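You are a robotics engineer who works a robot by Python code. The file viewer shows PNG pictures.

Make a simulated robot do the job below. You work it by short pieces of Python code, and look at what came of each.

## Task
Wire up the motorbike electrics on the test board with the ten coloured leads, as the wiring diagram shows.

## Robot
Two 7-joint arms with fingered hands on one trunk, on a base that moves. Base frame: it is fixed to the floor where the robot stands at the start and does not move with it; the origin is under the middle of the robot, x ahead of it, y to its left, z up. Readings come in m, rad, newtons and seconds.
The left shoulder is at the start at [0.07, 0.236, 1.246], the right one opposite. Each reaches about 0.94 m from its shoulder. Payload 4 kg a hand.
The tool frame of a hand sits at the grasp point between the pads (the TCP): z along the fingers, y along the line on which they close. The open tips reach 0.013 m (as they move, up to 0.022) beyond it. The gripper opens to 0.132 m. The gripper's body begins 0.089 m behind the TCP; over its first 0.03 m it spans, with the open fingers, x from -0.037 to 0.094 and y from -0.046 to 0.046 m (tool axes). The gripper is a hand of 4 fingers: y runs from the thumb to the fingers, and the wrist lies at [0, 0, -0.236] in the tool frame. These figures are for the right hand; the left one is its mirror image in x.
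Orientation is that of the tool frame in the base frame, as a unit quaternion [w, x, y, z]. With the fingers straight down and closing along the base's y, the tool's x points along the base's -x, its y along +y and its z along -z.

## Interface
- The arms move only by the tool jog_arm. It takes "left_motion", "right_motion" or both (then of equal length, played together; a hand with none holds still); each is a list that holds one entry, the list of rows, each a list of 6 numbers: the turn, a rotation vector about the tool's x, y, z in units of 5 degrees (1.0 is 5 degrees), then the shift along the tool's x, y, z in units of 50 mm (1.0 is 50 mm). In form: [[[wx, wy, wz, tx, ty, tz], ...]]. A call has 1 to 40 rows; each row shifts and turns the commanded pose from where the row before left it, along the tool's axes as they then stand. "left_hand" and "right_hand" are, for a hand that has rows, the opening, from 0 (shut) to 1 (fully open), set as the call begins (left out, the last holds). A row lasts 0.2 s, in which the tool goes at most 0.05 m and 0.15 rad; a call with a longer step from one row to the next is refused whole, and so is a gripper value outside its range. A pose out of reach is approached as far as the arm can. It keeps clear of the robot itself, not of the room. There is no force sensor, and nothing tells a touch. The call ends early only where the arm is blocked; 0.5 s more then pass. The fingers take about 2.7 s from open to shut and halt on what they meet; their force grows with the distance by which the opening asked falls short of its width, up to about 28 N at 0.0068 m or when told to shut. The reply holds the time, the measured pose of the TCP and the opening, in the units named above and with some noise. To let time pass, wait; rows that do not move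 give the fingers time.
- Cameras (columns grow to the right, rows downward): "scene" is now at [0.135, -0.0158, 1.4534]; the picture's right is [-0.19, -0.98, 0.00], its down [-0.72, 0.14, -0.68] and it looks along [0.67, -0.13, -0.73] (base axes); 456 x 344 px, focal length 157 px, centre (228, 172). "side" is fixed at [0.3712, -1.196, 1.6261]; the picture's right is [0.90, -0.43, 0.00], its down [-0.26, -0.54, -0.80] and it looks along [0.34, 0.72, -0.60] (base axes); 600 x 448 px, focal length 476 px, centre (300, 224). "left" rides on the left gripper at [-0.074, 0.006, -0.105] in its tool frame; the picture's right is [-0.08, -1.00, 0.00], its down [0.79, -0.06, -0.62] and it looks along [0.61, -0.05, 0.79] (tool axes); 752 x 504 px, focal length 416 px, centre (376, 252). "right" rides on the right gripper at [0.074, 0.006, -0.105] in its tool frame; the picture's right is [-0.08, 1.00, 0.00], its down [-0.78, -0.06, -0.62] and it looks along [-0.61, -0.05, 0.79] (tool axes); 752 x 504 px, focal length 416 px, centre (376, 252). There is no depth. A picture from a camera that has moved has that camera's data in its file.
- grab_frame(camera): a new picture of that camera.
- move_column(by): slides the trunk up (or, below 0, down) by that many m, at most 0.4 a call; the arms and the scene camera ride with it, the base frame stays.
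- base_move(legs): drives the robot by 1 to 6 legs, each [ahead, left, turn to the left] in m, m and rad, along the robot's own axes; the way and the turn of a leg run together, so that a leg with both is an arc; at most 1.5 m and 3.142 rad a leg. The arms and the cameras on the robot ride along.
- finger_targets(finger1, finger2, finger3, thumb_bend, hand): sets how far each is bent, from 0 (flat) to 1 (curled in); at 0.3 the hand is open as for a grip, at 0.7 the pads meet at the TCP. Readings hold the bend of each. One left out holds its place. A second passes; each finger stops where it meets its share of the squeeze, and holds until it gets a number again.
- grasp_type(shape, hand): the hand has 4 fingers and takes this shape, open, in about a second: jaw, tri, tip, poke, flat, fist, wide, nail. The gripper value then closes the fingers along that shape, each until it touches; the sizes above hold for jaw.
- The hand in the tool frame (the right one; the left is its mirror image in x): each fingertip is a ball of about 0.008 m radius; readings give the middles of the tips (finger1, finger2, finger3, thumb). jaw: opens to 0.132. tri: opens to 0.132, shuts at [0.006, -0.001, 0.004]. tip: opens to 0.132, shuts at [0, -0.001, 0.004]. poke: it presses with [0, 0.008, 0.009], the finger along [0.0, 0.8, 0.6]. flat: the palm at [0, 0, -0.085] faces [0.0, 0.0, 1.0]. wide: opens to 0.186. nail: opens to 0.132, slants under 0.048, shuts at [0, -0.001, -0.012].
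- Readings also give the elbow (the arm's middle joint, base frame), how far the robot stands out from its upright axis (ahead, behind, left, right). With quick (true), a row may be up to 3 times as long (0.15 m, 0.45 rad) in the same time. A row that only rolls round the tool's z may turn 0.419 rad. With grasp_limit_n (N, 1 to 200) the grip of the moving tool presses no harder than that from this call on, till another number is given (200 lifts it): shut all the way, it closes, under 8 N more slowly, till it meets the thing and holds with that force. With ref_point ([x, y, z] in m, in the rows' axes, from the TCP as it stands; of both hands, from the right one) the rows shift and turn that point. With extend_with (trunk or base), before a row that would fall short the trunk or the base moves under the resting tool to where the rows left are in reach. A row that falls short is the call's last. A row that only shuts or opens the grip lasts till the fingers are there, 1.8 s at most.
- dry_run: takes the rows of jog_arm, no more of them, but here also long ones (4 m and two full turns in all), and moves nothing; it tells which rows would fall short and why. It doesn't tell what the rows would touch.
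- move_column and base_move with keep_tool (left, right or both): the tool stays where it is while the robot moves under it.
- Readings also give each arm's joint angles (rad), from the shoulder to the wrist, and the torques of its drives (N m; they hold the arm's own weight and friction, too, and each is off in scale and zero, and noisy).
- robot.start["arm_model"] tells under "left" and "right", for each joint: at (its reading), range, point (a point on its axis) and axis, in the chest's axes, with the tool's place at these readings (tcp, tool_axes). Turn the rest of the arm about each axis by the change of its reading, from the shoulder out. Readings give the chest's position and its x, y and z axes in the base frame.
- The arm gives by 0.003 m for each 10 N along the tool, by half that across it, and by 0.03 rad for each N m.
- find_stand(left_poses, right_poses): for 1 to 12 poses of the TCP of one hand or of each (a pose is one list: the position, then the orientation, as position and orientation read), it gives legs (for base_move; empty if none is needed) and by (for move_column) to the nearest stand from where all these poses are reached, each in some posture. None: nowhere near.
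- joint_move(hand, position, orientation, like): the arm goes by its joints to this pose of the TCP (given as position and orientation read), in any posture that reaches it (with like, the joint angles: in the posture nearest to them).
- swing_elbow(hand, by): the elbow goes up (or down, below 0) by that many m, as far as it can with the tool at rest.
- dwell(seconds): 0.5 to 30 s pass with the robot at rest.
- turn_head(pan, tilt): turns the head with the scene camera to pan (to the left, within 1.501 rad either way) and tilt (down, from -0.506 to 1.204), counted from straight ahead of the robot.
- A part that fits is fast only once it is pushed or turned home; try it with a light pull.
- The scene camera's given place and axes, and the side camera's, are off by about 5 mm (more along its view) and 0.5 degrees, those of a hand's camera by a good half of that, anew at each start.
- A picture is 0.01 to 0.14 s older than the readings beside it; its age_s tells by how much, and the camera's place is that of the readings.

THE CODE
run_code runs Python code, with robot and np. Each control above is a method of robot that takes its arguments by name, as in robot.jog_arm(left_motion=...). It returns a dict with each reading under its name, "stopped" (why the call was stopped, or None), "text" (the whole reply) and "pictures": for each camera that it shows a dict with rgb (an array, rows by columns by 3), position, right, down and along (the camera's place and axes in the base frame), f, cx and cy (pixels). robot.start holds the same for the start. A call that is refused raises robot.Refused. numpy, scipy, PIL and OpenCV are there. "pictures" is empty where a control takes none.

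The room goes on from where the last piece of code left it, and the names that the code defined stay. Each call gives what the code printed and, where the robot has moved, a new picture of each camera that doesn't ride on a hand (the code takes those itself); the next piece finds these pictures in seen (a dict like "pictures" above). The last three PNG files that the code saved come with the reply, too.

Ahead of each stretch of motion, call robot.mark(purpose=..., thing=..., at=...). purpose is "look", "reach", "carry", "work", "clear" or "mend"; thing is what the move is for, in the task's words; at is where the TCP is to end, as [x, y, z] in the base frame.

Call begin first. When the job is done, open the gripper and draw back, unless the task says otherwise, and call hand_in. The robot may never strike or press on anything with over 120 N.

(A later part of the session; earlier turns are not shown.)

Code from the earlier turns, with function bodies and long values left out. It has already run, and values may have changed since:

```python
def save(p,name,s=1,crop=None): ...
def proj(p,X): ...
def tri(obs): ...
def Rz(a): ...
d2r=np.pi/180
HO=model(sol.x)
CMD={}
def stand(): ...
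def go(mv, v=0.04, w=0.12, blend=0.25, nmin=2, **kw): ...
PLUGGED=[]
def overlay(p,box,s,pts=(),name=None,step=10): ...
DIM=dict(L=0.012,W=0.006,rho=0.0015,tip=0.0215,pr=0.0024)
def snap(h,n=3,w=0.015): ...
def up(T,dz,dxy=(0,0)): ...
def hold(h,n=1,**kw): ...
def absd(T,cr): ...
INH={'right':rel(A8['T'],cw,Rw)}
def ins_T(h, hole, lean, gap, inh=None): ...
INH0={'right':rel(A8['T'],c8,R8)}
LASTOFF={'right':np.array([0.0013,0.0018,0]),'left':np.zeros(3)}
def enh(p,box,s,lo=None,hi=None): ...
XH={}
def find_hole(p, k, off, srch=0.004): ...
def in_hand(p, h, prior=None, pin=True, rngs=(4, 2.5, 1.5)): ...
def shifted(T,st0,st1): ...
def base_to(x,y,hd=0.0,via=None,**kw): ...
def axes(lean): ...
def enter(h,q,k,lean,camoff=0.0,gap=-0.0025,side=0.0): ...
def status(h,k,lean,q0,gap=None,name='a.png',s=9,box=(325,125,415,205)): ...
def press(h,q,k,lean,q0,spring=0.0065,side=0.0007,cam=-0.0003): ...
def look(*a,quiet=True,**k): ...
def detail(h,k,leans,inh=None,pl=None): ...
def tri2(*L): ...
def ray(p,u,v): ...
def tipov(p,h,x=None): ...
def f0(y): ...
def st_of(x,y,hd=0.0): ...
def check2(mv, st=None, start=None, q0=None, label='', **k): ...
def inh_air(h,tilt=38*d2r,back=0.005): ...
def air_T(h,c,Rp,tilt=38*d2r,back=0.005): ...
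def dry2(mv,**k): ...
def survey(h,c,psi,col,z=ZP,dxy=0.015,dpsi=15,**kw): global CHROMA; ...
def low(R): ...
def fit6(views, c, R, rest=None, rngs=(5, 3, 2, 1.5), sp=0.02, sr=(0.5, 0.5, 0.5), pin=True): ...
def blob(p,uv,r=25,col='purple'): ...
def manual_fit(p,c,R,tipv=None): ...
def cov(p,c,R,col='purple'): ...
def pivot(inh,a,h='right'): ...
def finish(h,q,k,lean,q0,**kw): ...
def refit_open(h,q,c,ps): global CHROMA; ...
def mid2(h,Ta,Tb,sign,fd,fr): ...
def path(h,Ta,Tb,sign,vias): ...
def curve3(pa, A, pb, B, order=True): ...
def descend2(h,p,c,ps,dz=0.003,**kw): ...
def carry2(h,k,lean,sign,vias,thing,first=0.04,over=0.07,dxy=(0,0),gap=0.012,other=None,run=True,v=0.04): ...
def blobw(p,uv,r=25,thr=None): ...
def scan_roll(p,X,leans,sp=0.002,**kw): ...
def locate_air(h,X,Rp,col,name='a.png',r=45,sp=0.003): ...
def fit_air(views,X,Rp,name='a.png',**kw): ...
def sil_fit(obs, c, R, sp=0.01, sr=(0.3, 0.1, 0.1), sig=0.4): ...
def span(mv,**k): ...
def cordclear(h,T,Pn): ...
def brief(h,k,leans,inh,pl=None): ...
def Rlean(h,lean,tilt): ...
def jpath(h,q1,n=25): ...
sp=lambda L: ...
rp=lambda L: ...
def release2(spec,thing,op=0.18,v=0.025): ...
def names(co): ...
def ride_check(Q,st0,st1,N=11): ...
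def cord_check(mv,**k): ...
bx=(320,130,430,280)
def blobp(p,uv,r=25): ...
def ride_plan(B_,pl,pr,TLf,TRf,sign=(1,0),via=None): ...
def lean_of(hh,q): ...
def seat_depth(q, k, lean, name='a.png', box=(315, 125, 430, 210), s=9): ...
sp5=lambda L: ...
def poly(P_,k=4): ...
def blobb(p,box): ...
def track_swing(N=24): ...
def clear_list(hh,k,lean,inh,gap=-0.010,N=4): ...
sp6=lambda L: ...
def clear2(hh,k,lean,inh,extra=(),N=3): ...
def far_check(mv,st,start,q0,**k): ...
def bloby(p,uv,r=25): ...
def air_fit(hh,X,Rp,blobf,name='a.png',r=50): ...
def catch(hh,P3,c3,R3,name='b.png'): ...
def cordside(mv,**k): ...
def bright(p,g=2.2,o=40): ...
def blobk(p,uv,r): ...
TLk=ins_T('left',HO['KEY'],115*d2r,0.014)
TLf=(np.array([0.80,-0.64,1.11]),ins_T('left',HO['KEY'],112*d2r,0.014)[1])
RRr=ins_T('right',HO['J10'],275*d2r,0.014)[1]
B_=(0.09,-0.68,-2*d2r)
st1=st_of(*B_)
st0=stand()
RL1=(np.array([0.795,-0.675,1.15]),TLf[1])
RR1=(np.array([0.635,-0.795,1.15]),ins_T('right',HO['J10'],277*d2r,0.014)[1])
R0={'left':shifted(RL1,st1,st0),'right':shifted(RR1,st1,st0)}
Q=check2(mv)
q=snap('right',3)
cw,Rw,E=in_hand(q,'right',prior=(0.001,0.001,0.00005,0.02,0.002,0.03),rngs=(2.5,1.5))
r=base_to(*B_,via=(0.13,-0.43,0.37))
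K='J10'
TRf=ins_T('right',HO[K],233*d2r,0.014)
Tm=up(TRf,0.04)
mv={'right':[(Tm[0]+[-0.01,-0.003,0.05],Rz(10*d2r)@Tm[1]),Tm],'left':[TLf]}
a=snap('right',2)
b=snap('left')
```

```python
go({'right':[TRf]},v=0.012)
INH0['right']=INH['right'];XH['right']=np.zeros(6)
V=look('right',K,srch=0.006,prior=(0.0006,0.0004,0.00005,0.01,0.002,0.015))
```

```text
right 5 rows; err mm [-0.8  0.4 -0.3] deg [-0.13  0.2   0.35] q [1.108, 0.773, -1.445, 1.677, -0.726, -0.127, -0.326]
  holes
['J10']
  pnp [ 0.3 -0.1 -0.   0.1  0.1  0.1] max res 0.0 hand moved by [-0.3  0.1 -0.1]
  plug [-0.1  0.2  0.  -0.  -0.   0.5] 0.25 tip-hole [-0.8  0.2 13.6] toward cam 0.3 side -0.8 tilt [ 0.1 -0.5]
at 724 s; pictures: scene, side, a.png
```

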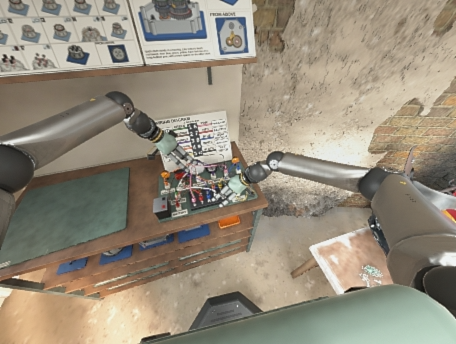

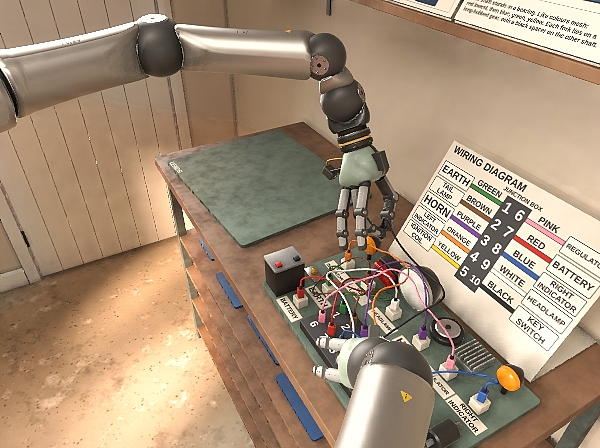

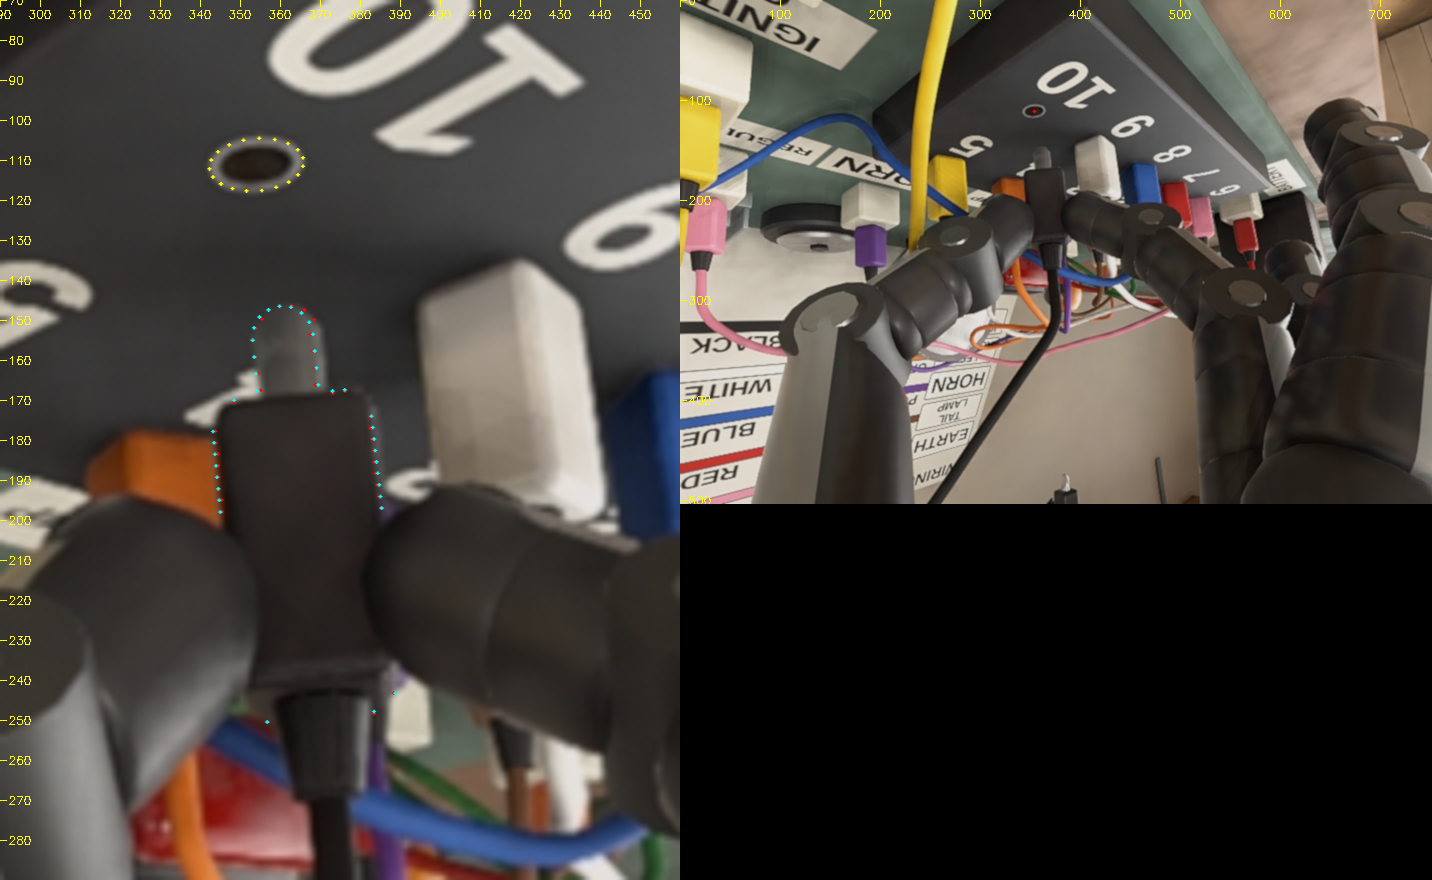

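```python
INH['right']=INH0['right'];XH['right']=np.zeros(6)
H1=find_hole(a,'J10',LASTOFF['right'],0.006);H2=find_hole(V['orig'],'J10',LASTOFF['right'],0.006)
print(H1['uv'],H1['X']-HO[K],H1['rms'],H2['uv'],H2['X']-HO[K],H2['r'])
print(tri([(a,*H1['uv']),(V['orig'],*H2['uv'])])[0]-HO[K])
cw,Rw=absd(V['T'],INH['right']);print(np.round((cw+Rw[:,0]*DIM['tip']-HO[K])*1000,1),proj(V,cw+Rw[:,0]*(DIM['tip']-DIM['pr'])))
```

```text
[346.0534   9.0083] [ 0.0004 -0.0003  0.    ] 0.09797285190777369 [354.0603 111.2425] [0.0004 0.     0.    ] 0.0029111446876952793
[ 0.0001 -0.0005  0.0003]
[-1.2  0.5 13.6] [361.911  153.9387]
at 724 s; pictures: none, as the robot has not moved
```

```python
lean=lean_of('right',V);print(lean/d2r%360)
robot.mark(purpose='work',thing='black lead, plug into terminal 10',at=[round(float(x),3) for x in ins_T('right',HO[K],lean,-0.010)[0]])
B2=enter('right',V,K,lean,camoff=0.0003,gap=-0.003)
```

```text
233.4279908715406
right 4 rows; err mm [-1.4  1.   0.4] deg [ 0.08 -0.04  0.38] q [1.079, 0.77, -1.452, 1.655, -0.681, -0.126, -0.365]
  holes ['KEY']   pnp [-0.2  0.5  0.1 -0.2 -0.  -0.1] max res 0.0 hand moved by [0.4 0.  0.5]
  plug [-0.4  0.3 -0.   0.4 -0.  -1.1] z -1.2 cam -0.0 side -0.4 tilt side -1.0 spring z 1.4 tau [17.23, 2.95, 8.05, 2.47, 0.81, 0.1, -0.02]
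at 725 s; pictures: scene, side, a.png
```

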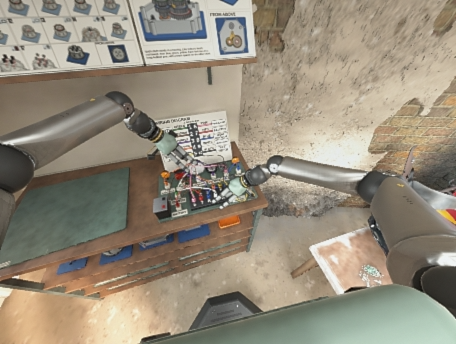

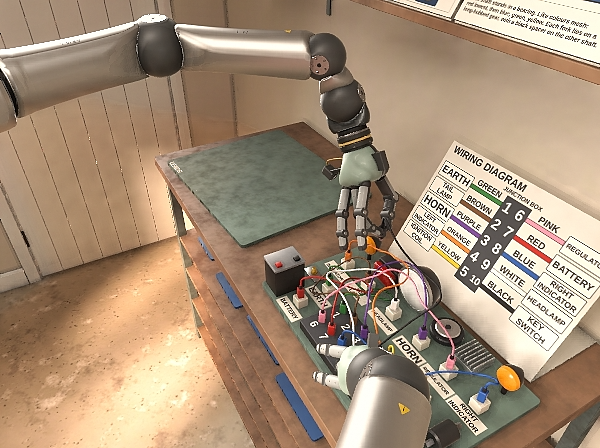

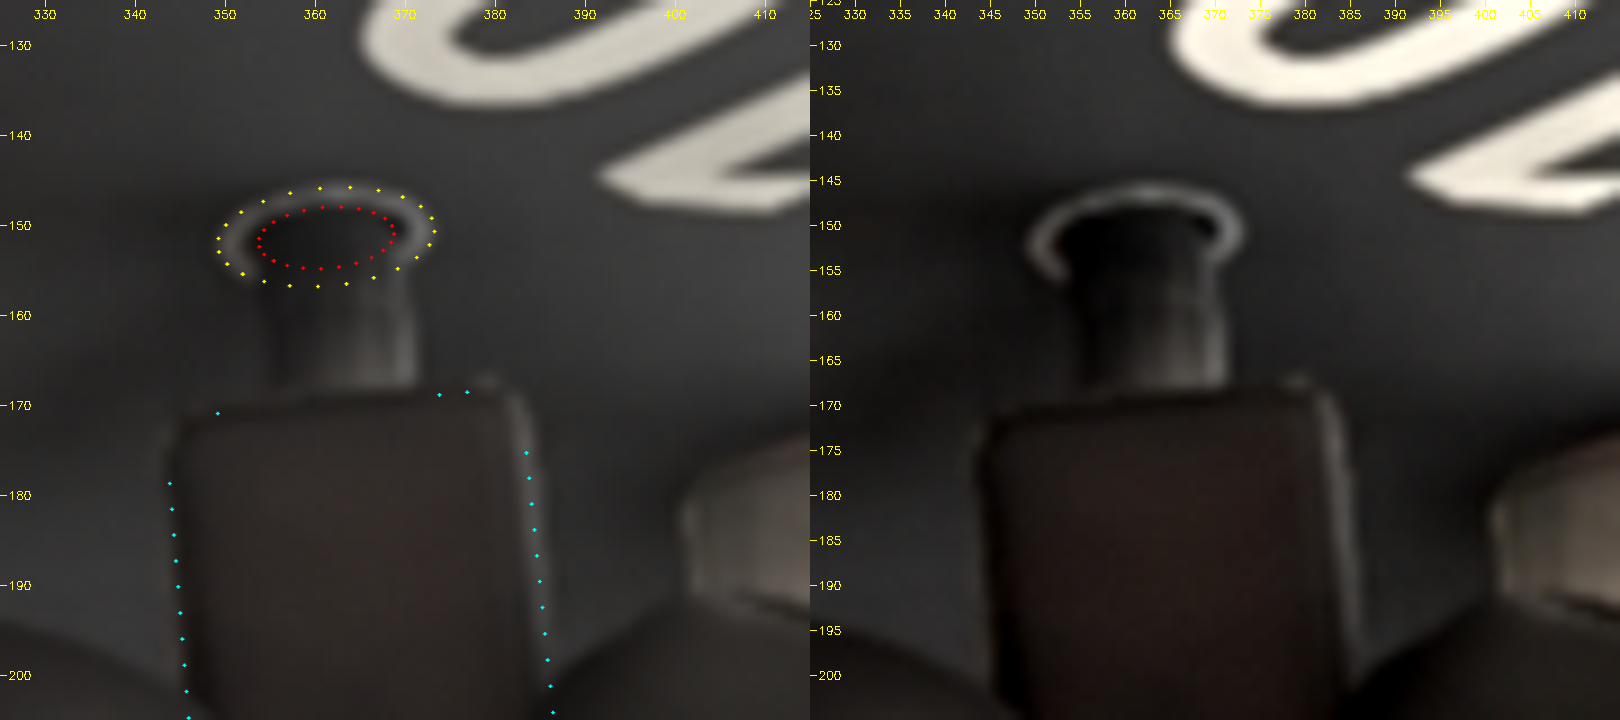

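```python
F=finish('right',B2,K,lean,V,side=0.0003,spring=0.0075,cam=0)
save(np.hstack([enh(bright(F,2.5,60),(325,130,440,215),8)]),'b.png')
```

```text
right 7 rows; err mm [-1.6  1.1  7.8] deg [ 0.34 -0.44  0.26] q [1.059, 0.759, -1.457, 1.625, -0.658, -0.117, -0.391]
  holes ['KEY']   pnp [-0.2 -0.1 -0.2  0.  -0.1 -0. ] max res 0.0 hand moved by [ 0.  -0.2 -0.1]
  plug [-1.3  0.2 -0.   0.8 -0.  -1. ] z -9.7 cam -0.0 side -0.2 tilt side -0.8 spring z 8.1 tau [11.83, 2.78, 3.71, 0.1, -0.59, -0.69, -0.05]
right 4 rows; err mm [-2.5  0.7 -1.2] deg [0.07 0.07 0.31] q [1.065, 0.764, -1.454, 1.639, -0.672, -0.124, -0.379]
  holes ['KEY']   pnp [-0.3  0.1 -0.1 -0.  -0.1 -0.1] max res 0.0 hand moved by [ 0.2 -0.3  0.1]
  plug [ 0.1  0.2  0.   1.4  0.  -0.7] z -9.4 cam 1.1 side -0.4 tilt side -0.7 spring z -0.7 tau [19.58, 3.97, 10.3, 2.78, 1.51, 0.11, -0.04]
at 728 s; pictures: scene, side, a.png, b.png
```

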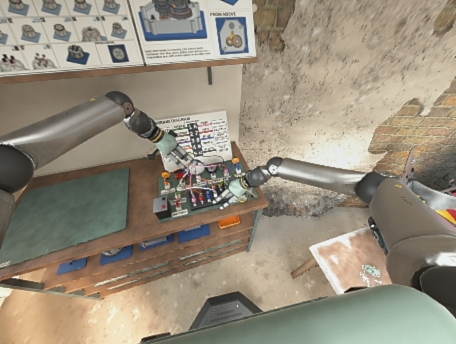

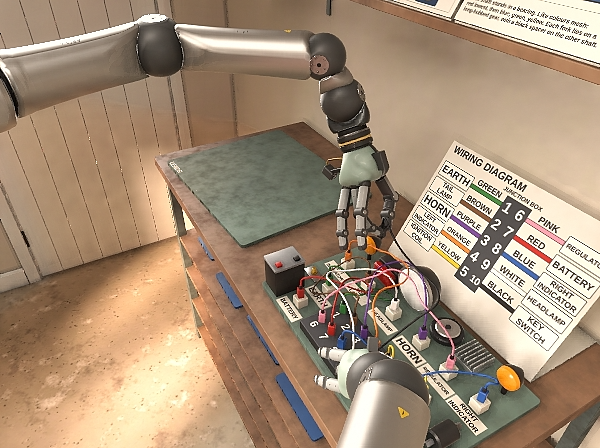

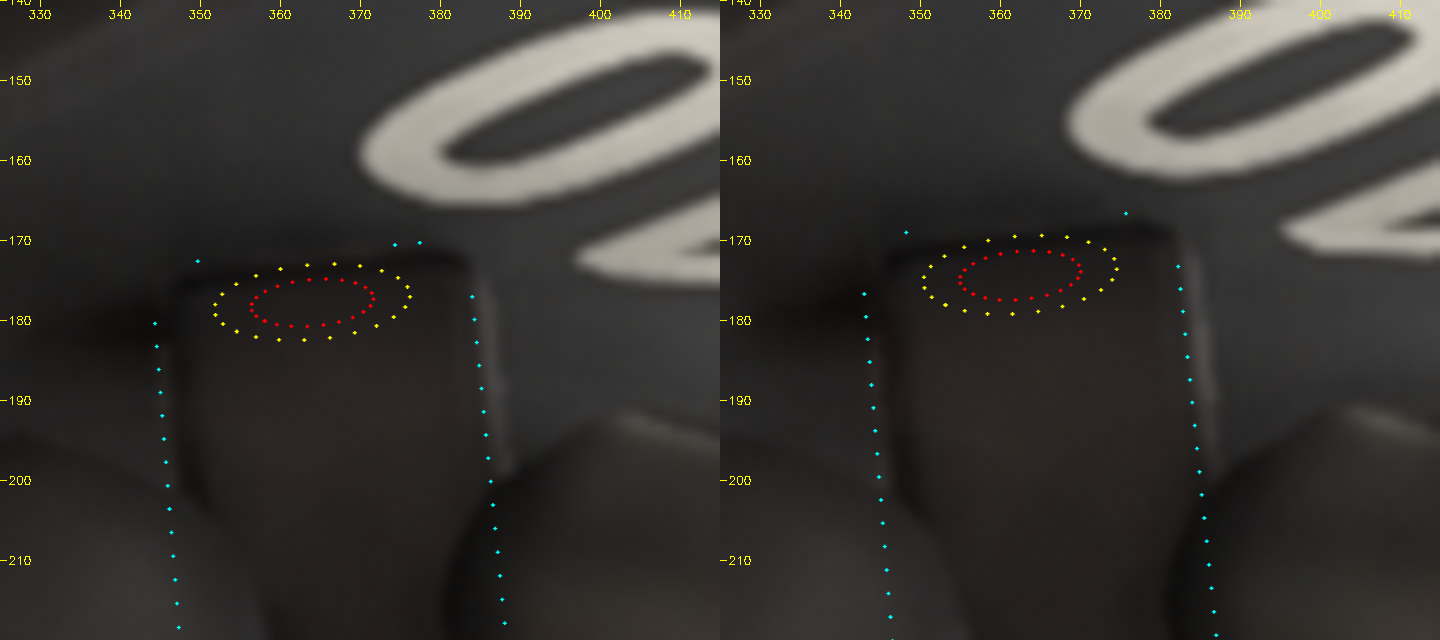

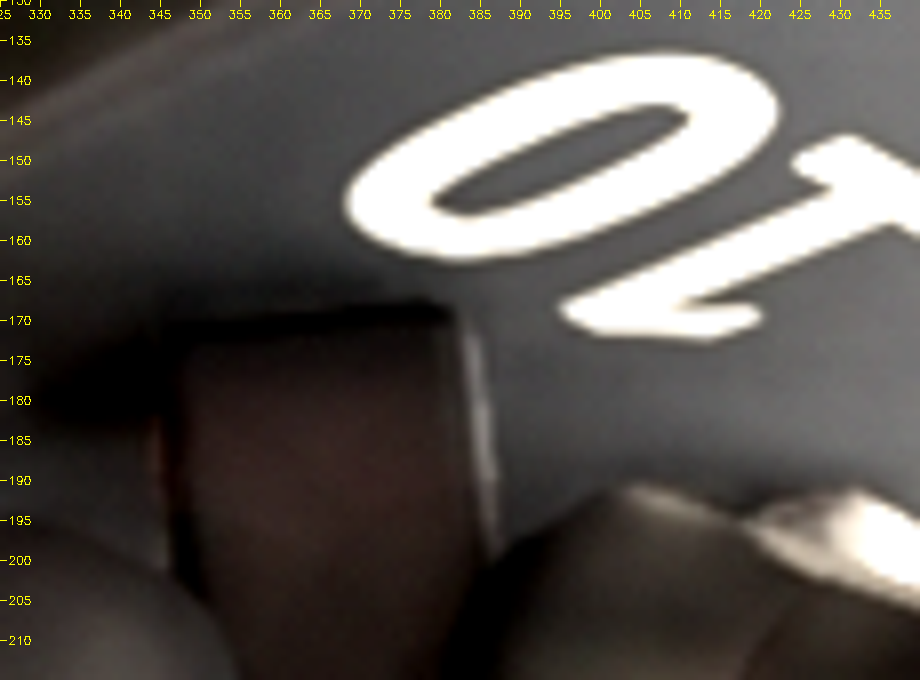

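```python
PLUGGED.append('J10')
hv,sv=axes(lean);T=CMD['right']
TRb=(np.array([0.555,-0.96,1.11]),T[1])
mvR={'right':[(T[0]+0.012*hv+[0,0,0.016],T[1]),(T[0]+0.045*hv+[0,0,0.075],T[1]),TRb]}
Q=check2(mvR,v=0.03);cord_check(mvR,v=0.03)
robot.mark(purpose='clear',thing='black lead, plug in terminal 10',at=[round(float(x),3) for x in TRb[0]])
hold('right',1,right_hand=0.18)
go(mvR,v=0.03)
a=snap('left',2);rr=snap('right',2);save(np.hstack([a['rgb'],rr['rgb']]),'a.png')
```

```text
right 12 rows err 0.0000 margin 0.32 room 0.018 rJ10 @1 end 0.195 key q [ 1.28  1.48 -1.34  2.19 -0.88  0.19 -0.26]
   arm-arm 0.144 @0 end 0.296
  cords right [5, 6, -8, 10, 30, 49, 66, 80, 100, 122, 141, 151]
right 12 rows; err mm [-0.5  0.8  0.6] deg [ 0.2  -0.1   0.17] q [1.19, 1.48, -1.239, 2.203, -0.894, 0.182, -0.255]
at 732 s; pictures: scene, side, a.png
```

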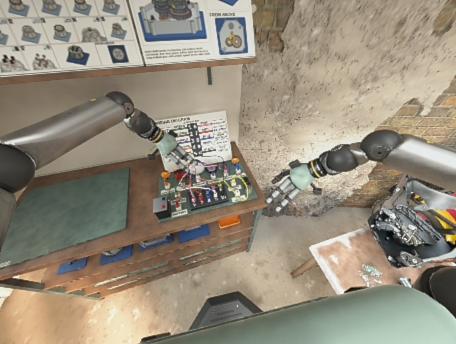

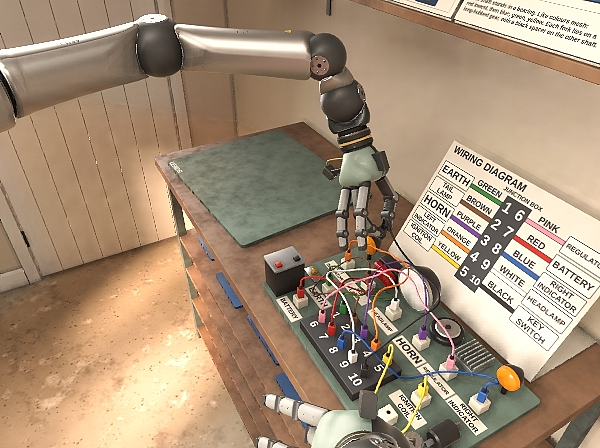

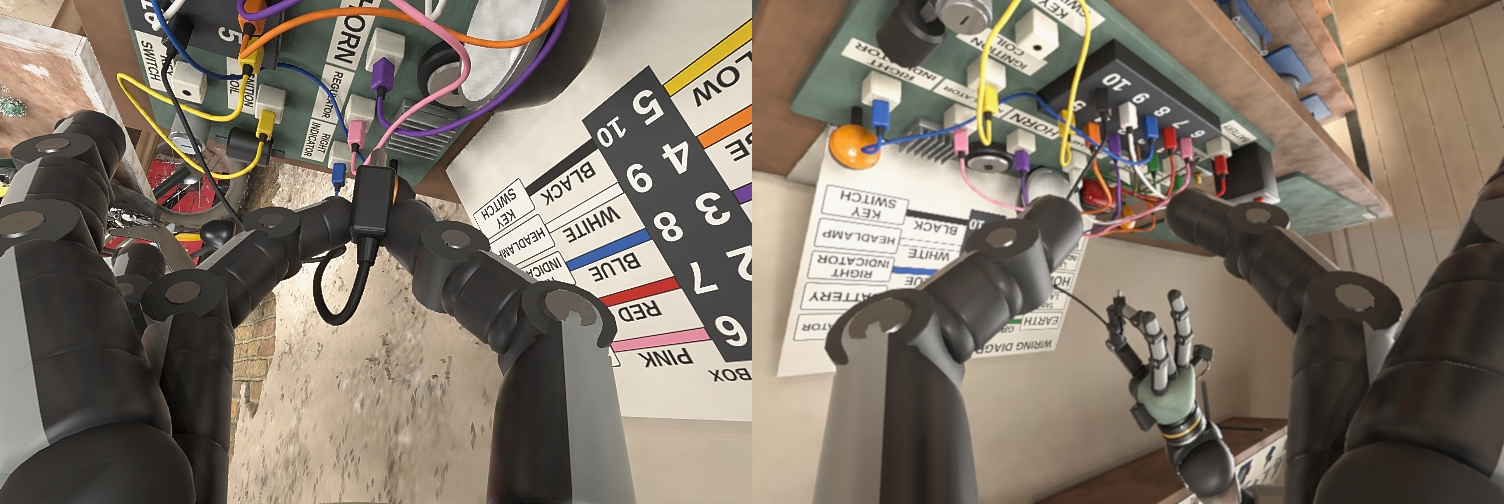

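```python
K='KEY';lean=115*d2r;TLk=ins_T('left',HO[K],lean,0.014)
mvL={'left':[(np.array([0.735,-0.765,1.11]),TLk[1]),(TLk[0]+[0.004,0.004,0.10],TLk[1]),up(TLk,0.04)]}
check2({'left':mvL['left']+[TLk]},v=0.03);cord_check(mvL,v=0.03)
robot.mark(purpose='carry',thing='black lead, plug to the key switch',at=[round(float(x),3) for x in TLk[0]])
go(mvL,v=0.03)
a=snap('left',2);rr=snap('right',2);save(np.hstack([a['rgb'],rr['rgb']]),'a.png')
```

```text
left 14 rows err 0.0000 margin 0.41 room 0.042 rCOIL @12 end 0.033 sKEY q [ 1.42  0.1  -1.82  1.22 -0.73  0.03 -0.05]
   arm-arm 0.068 @9 end 0.125
  cords left [68, 69, 80, 96, 112, 107, 90, 78, 66, 47, 30, 24]
left 12 rows; err mm [ 0.5  1.1 -1.1] deg [-0.01  0.06  0.11] q [1.391, 0.148, -1.63, 1.279, -0.892, -0.054, -0.098]
at 735 s; pictures: scene, side, a.png
```

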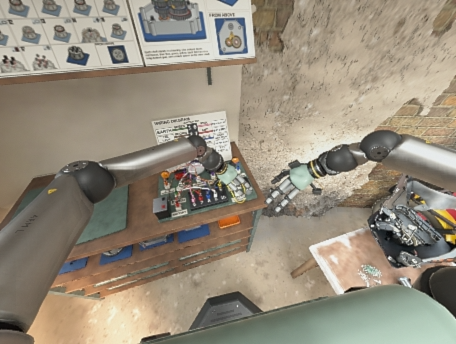

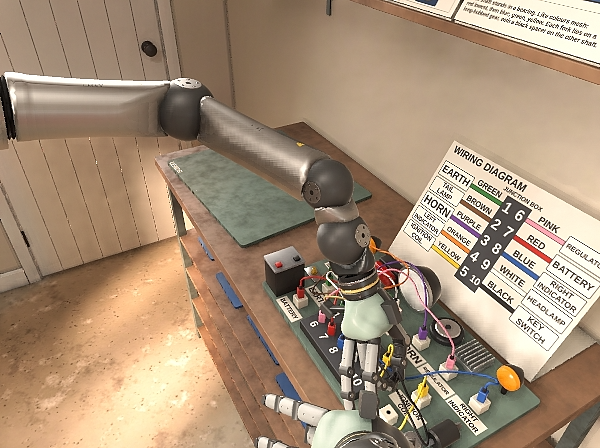

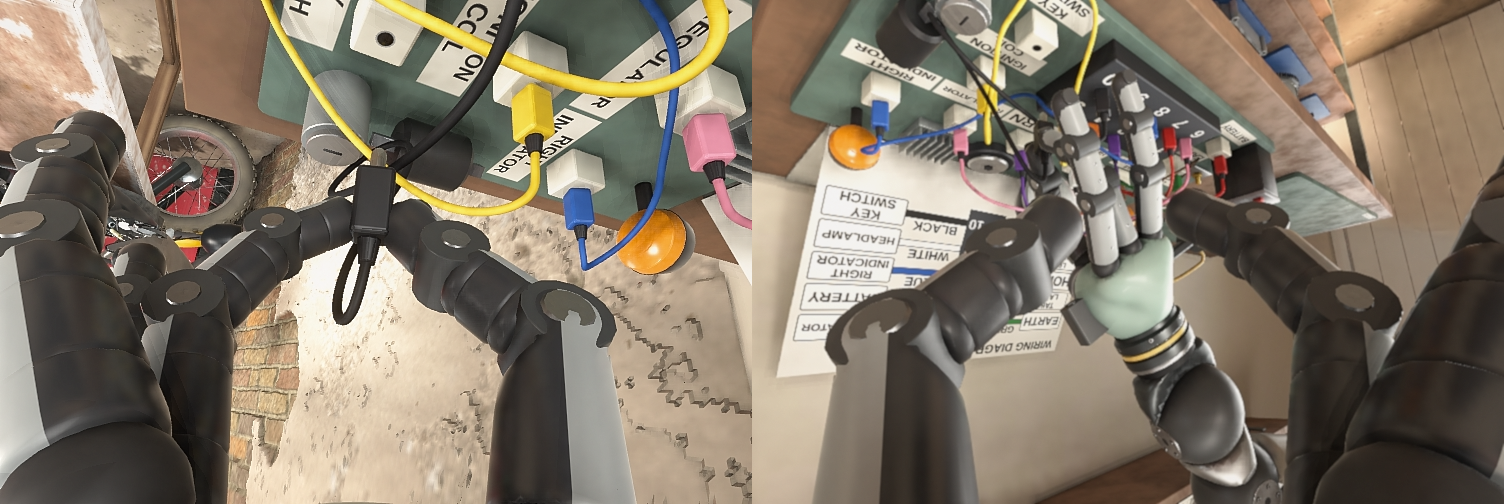

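```python
H1=find_hole(a,K,LASTOFF['left'],0.006);print(H1['uv'],H1['X']-HO[K],H1['rms'])
go({'left':[TLk]},v=0.012)
V=look('left',K,srch=0.006,prior=(0.0006,0.0004,0.00005,0.01,0.002,0.015))
```

```text
[385.4235  39.4158] [-0.0009 -0.0004  0.    ] 0.0699740349124941
left 5 rows; err mm [1.2 0.8 0.1] deg [-0.12  0.1   0.02] q [1.332, 0.127, -1.663, 1.216, -0.833, -0.061, -0.152]
  holes
['KEY']
  pnp [ 0.6 -0.  -0.   0.   0.3  0.1] max res 0.0 hand moved by [ 0.5  0.2 -0.1]
  plug [-0.1 -0.   0.   0.5 -0.  -0.4] 0.43 tip-hole [ 1.6  1.2 14. ] toward cam 0.4 side -2.0 tilt [0.3 0. ]
at 737 s; pictures: scene, side, a.png
```

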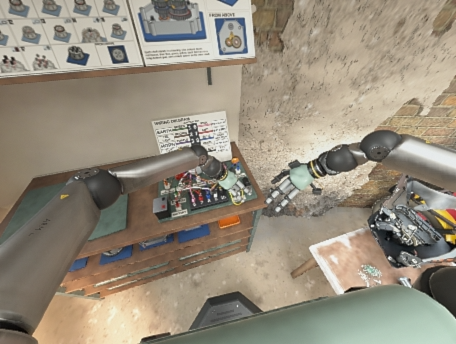

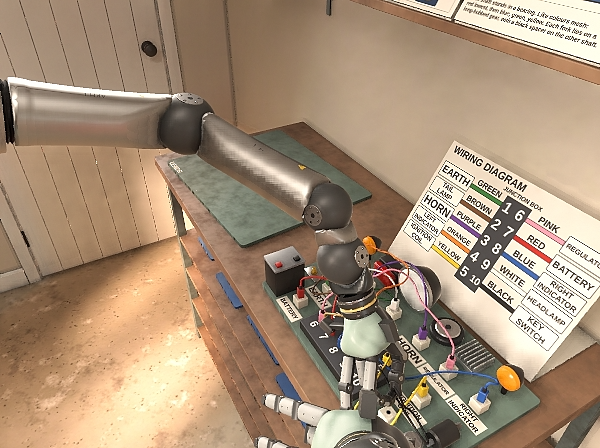

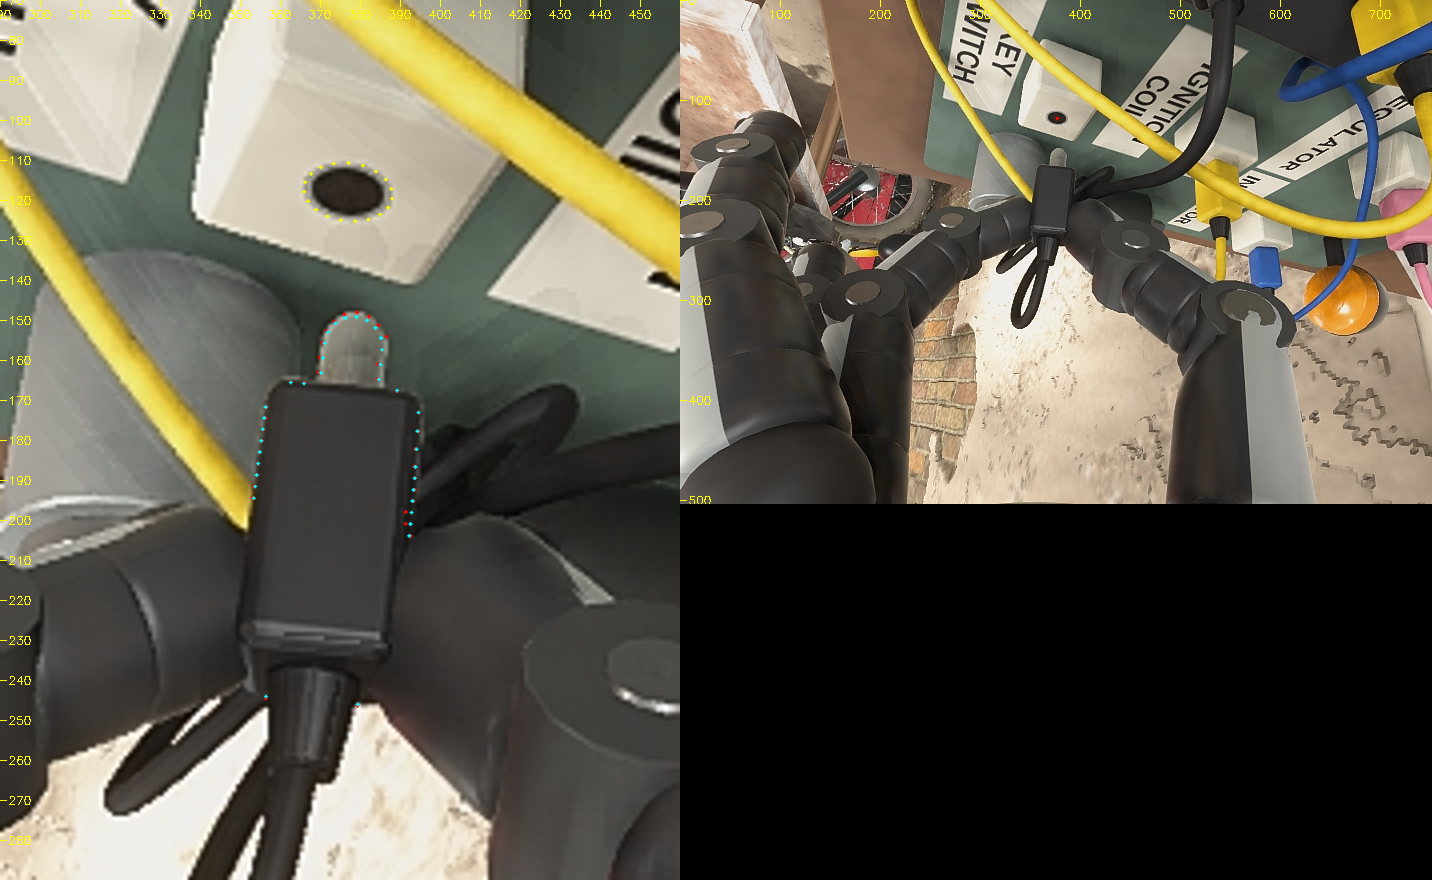

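```python
H2=find_hole(V['orig'],K,LASTOFF['left'],0.006);print(H2['X']-HO[K],H2['r'],tri([(a,*H1['uv']),(V['orig'],*H2['uv'])])[0]-HO[K])
lean=lean_of('left',V);print(lean/d2r%360)
robot.mark(purpose='work',thing='black lead, plug into the key switch socket',at=[round(float(x),3) for x in ins_T('left',HO[K],lean,-0.010)[0]])
B2=enter('left',V,K,lean,camoff=0.0002,gap=-0.003)
```

```text
[-0.0005 -0.0003  0.    ] 0.003343835915861789 [-0.0008 -0.0003  0.0001]
114.60349380058814
left 4 rows; err mm [-0.6  0.6  1. ] deg [0.   0.18 0.15] q [1.307, 0.112, -1.674, 1.182, -0.815, -0.056, -0.171]
  holes []
  plug [-0.4  0.1 -0.   0.6  0.  -2. ] z -1.6 cam 0.8 side 1.4 tilt side -1.6 spring z 1.1 tau [19.3, -0.23, 6.52, 1.44, 0.36, 0.46, 0.0]
at 738 s; pictures: scene, side, a.png
```

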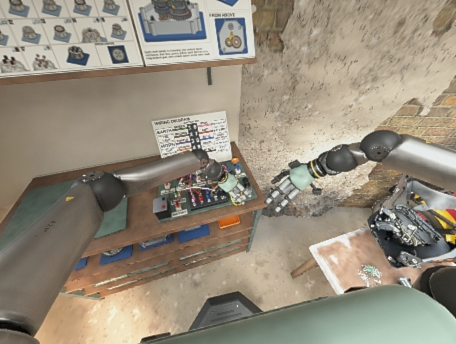

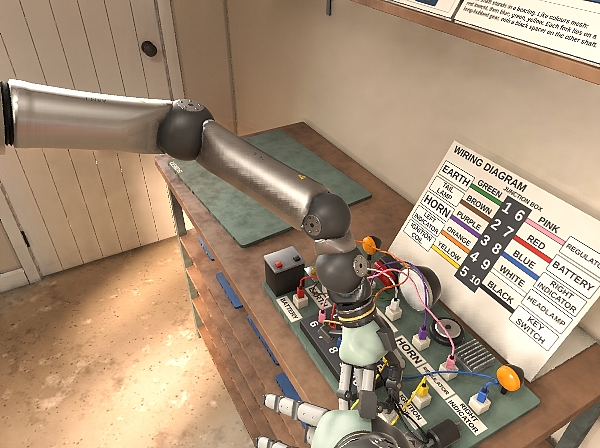

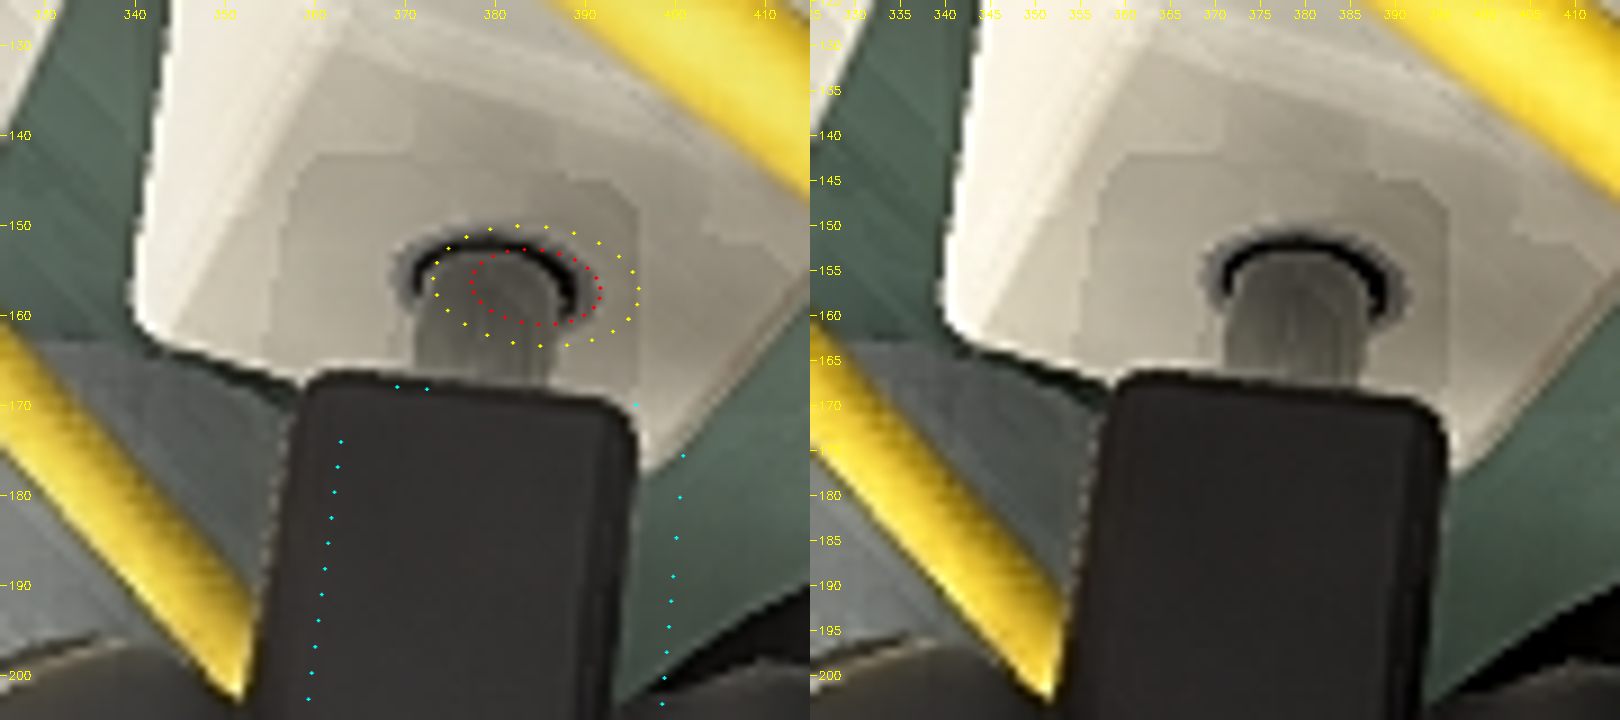

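```python
A_=press('left',B2,K,lean,V,side=0.0003,spring=0.0078,cam=0)
_=seat_depth(A_,K,lean,name='b.png')
```

```text
left 8 rows; err mm [ 1.2 -0.4  6.8] deg [-0.53 -0.19  0.08] q [1.29, 0.106, -1.682, 1.159, -0.789, -0.054, -0.192]
  holes []
  plug [-1.   0.4 -0.   0.9 -0.  -1.3] z -11.2 cam -1.2 side 0.5 tilt side -1.0 spring z 7.1 tau [13.3, 0.41, 1.48, 0.77, -1.35, 0.13, -0.23]
at 740 s; pictures: scene, side, a.png, b.png
```

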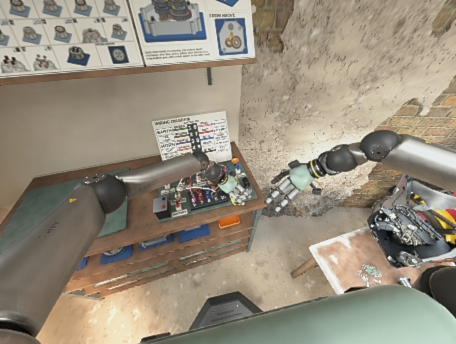

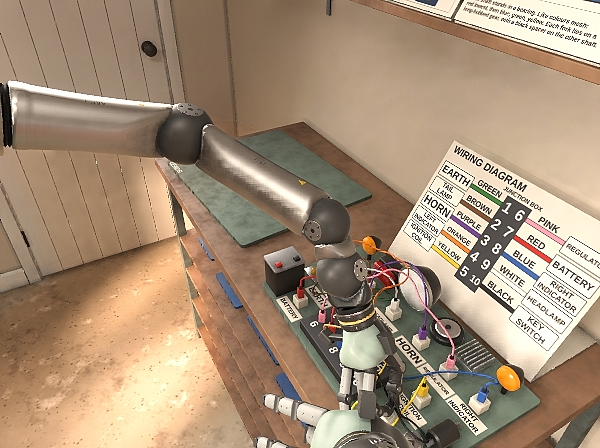

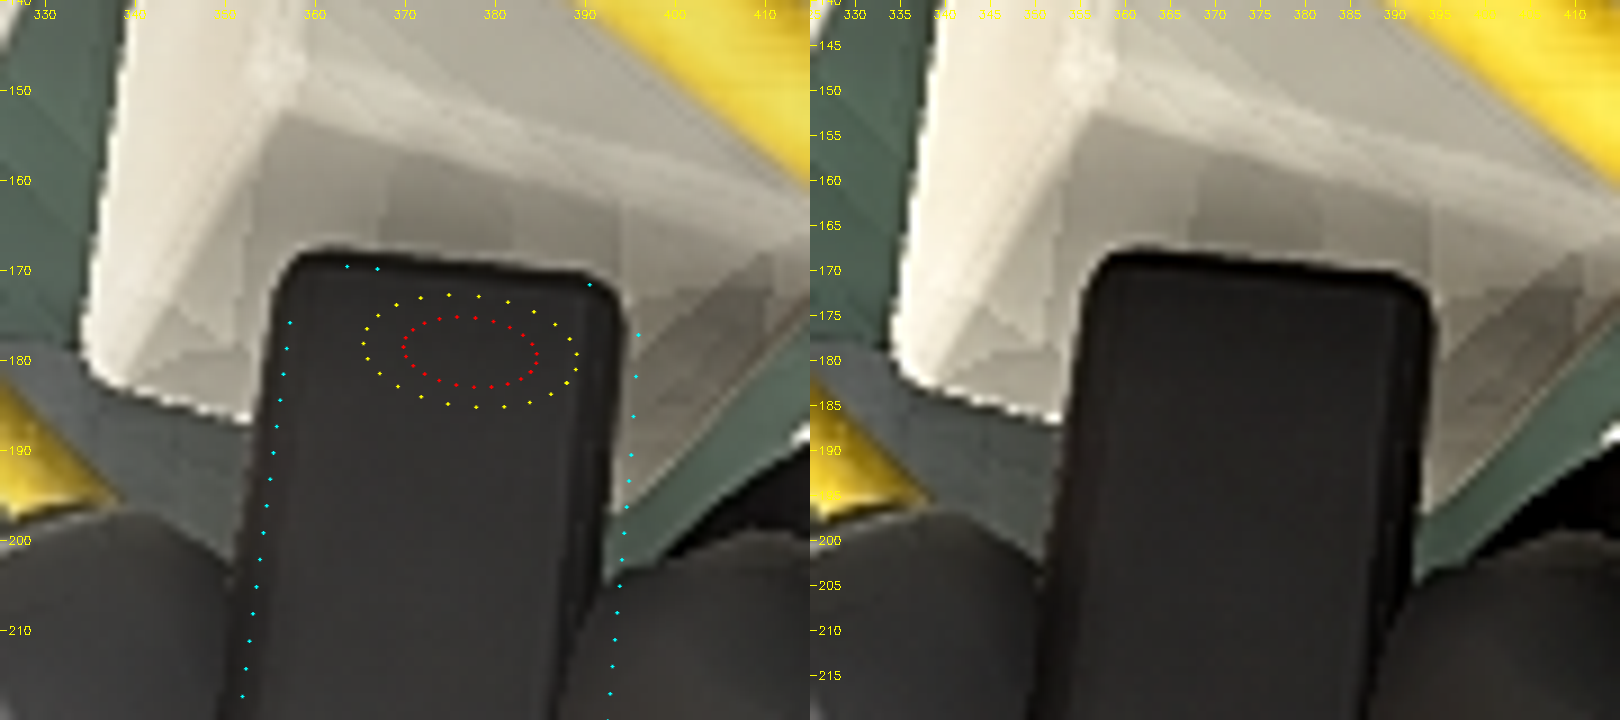

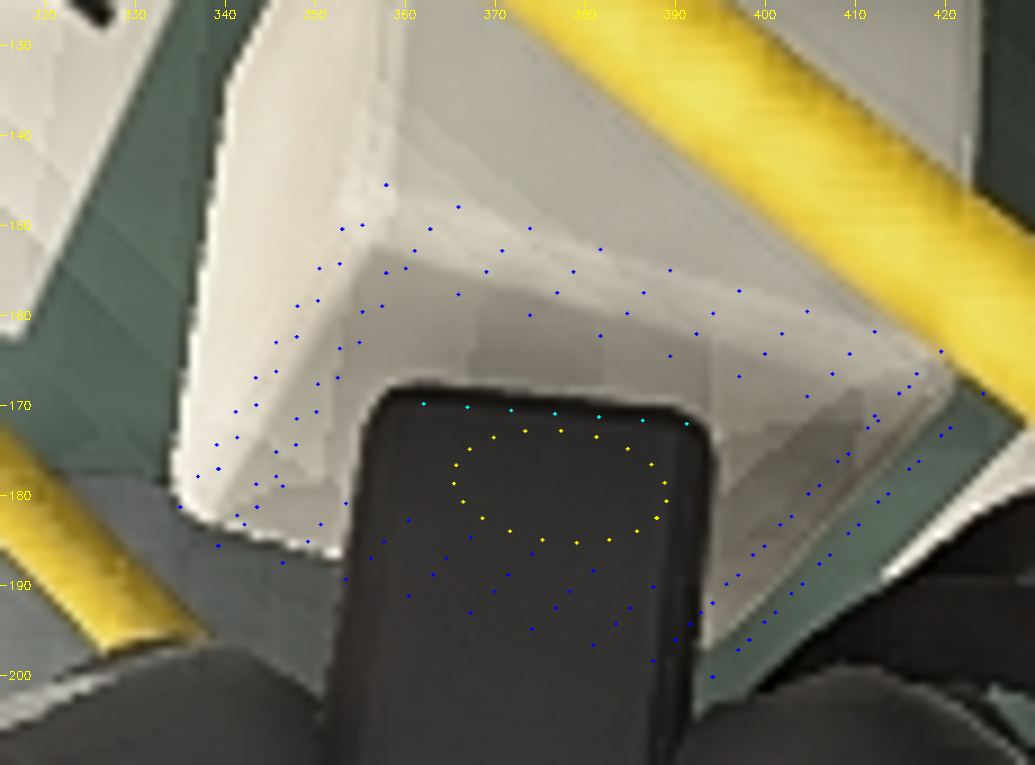

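```python
go({'left':[up(CMD['left'],0.0071+0.003)]},v=0.004)
b_=status('left',K,lean,V,-0.010,box=(325,140,415,220))
save(np.hstack([enh(A_,(325,135,420,215),8),enh(b_,(325,135,420,215),8)]),'a.png');save(b_['rgb'],'b.png')
```

```text
left 4 rows; err mm [ 0.6  0.6 -0.8] deg [-0.06  0.09  0.17] q [1.295, 0.106, -1.679, 1.166, -0.805, -0.056, -0.183]
  holes []
  plug [-0.3  0.3 -0.   0.8 -0.  -1.1] z -9.8 cam 0.2 side 0.7 tilt side -0.6 spring z -0.8 tau [21.27, -0.43, 7.97, 1.87, 0.66, 0.27, -0.09]
at 741 s; pictures: scene, side, a.png, b.png
```

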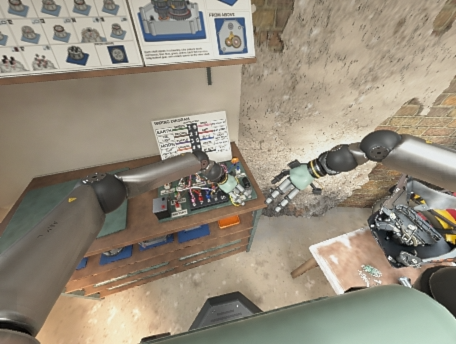

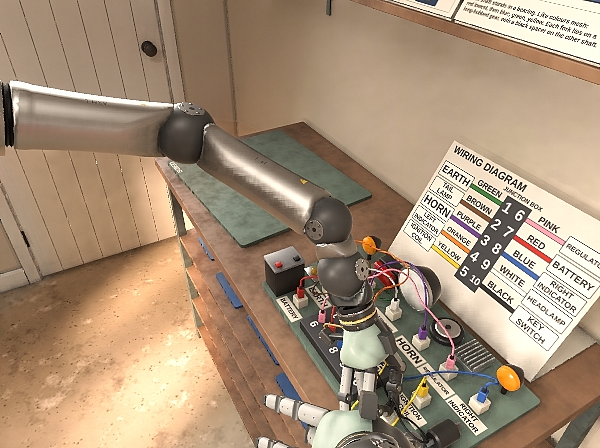

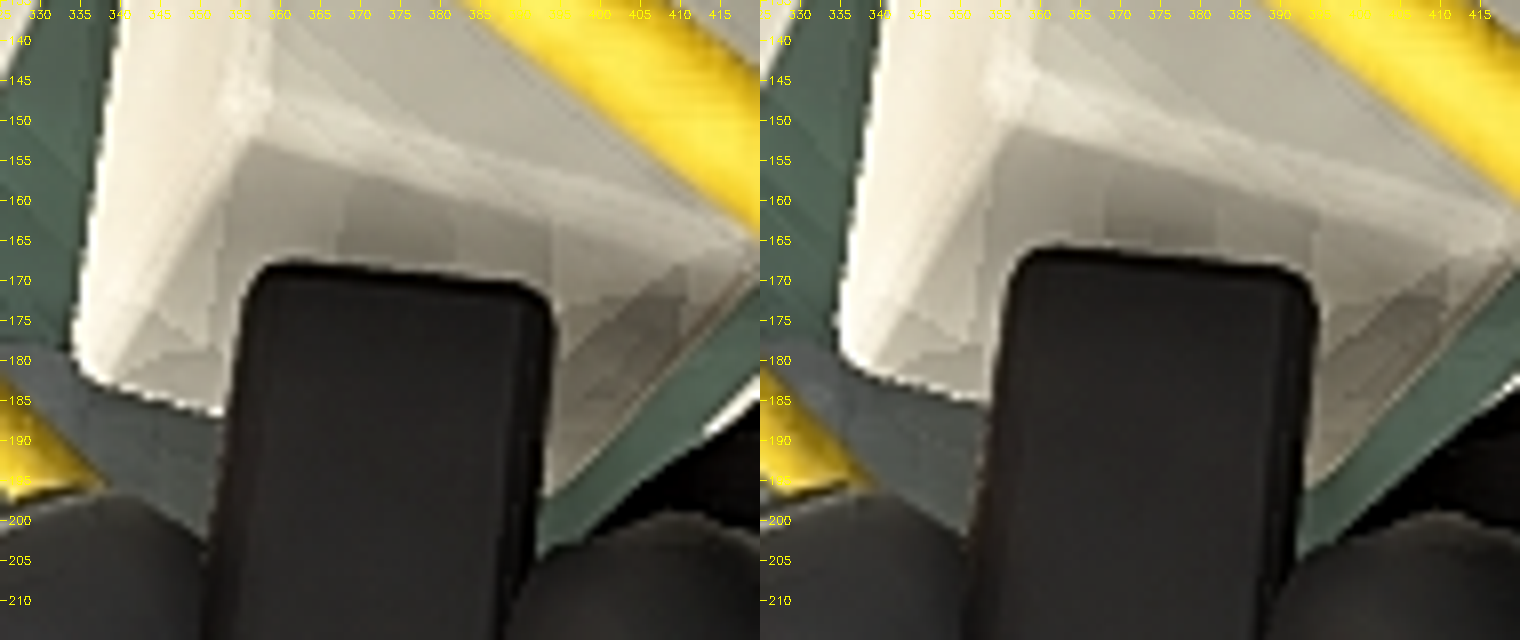

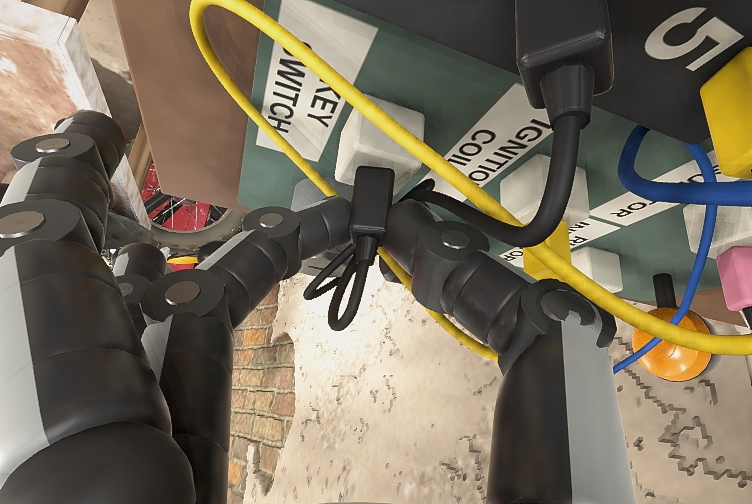

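```python
PLUGGED.append('KEY')
hv,sv=axes(lean);T=CMD['left']
mvL={'left':[(T[0]+0.006*hv+[0,0,0.018],T[1]),(T[0]+0.035*hv+[0,0,0.115],T[1])]}
check2(mvL,v=0.025)
robot.mark(purpose='clear',thing='black lead, plug in the key switch socket',at=[round(float(x),3) for x in mvL['left'][-1][0]])
hold('left',1,left_hand=0.18)
go(mvL,v=0.022)
a=snap('left',2);rr=snap('right',2);save(np.hstack([a['rgb'],rr['rgb']]),'a.png')
```

```text
left 7 rows err 0.0000 margin 0.52 room 0.007 rKEY @1 end 0.094 rKEY q [ 1.5   0.26 -1.64  1.47 -0.93 -0.01  0.02]
   arm-arm 0.079 @6 end 0.079
left 8 rows; err mm [-2.   0.9 -1.4] deg [-0.06  0.09  0.17] q [1.461, 0.265, -1.571, 1.48, -0.986, -0.058, 0.002]
at 744 s; pictures: scene, side, a.png
```

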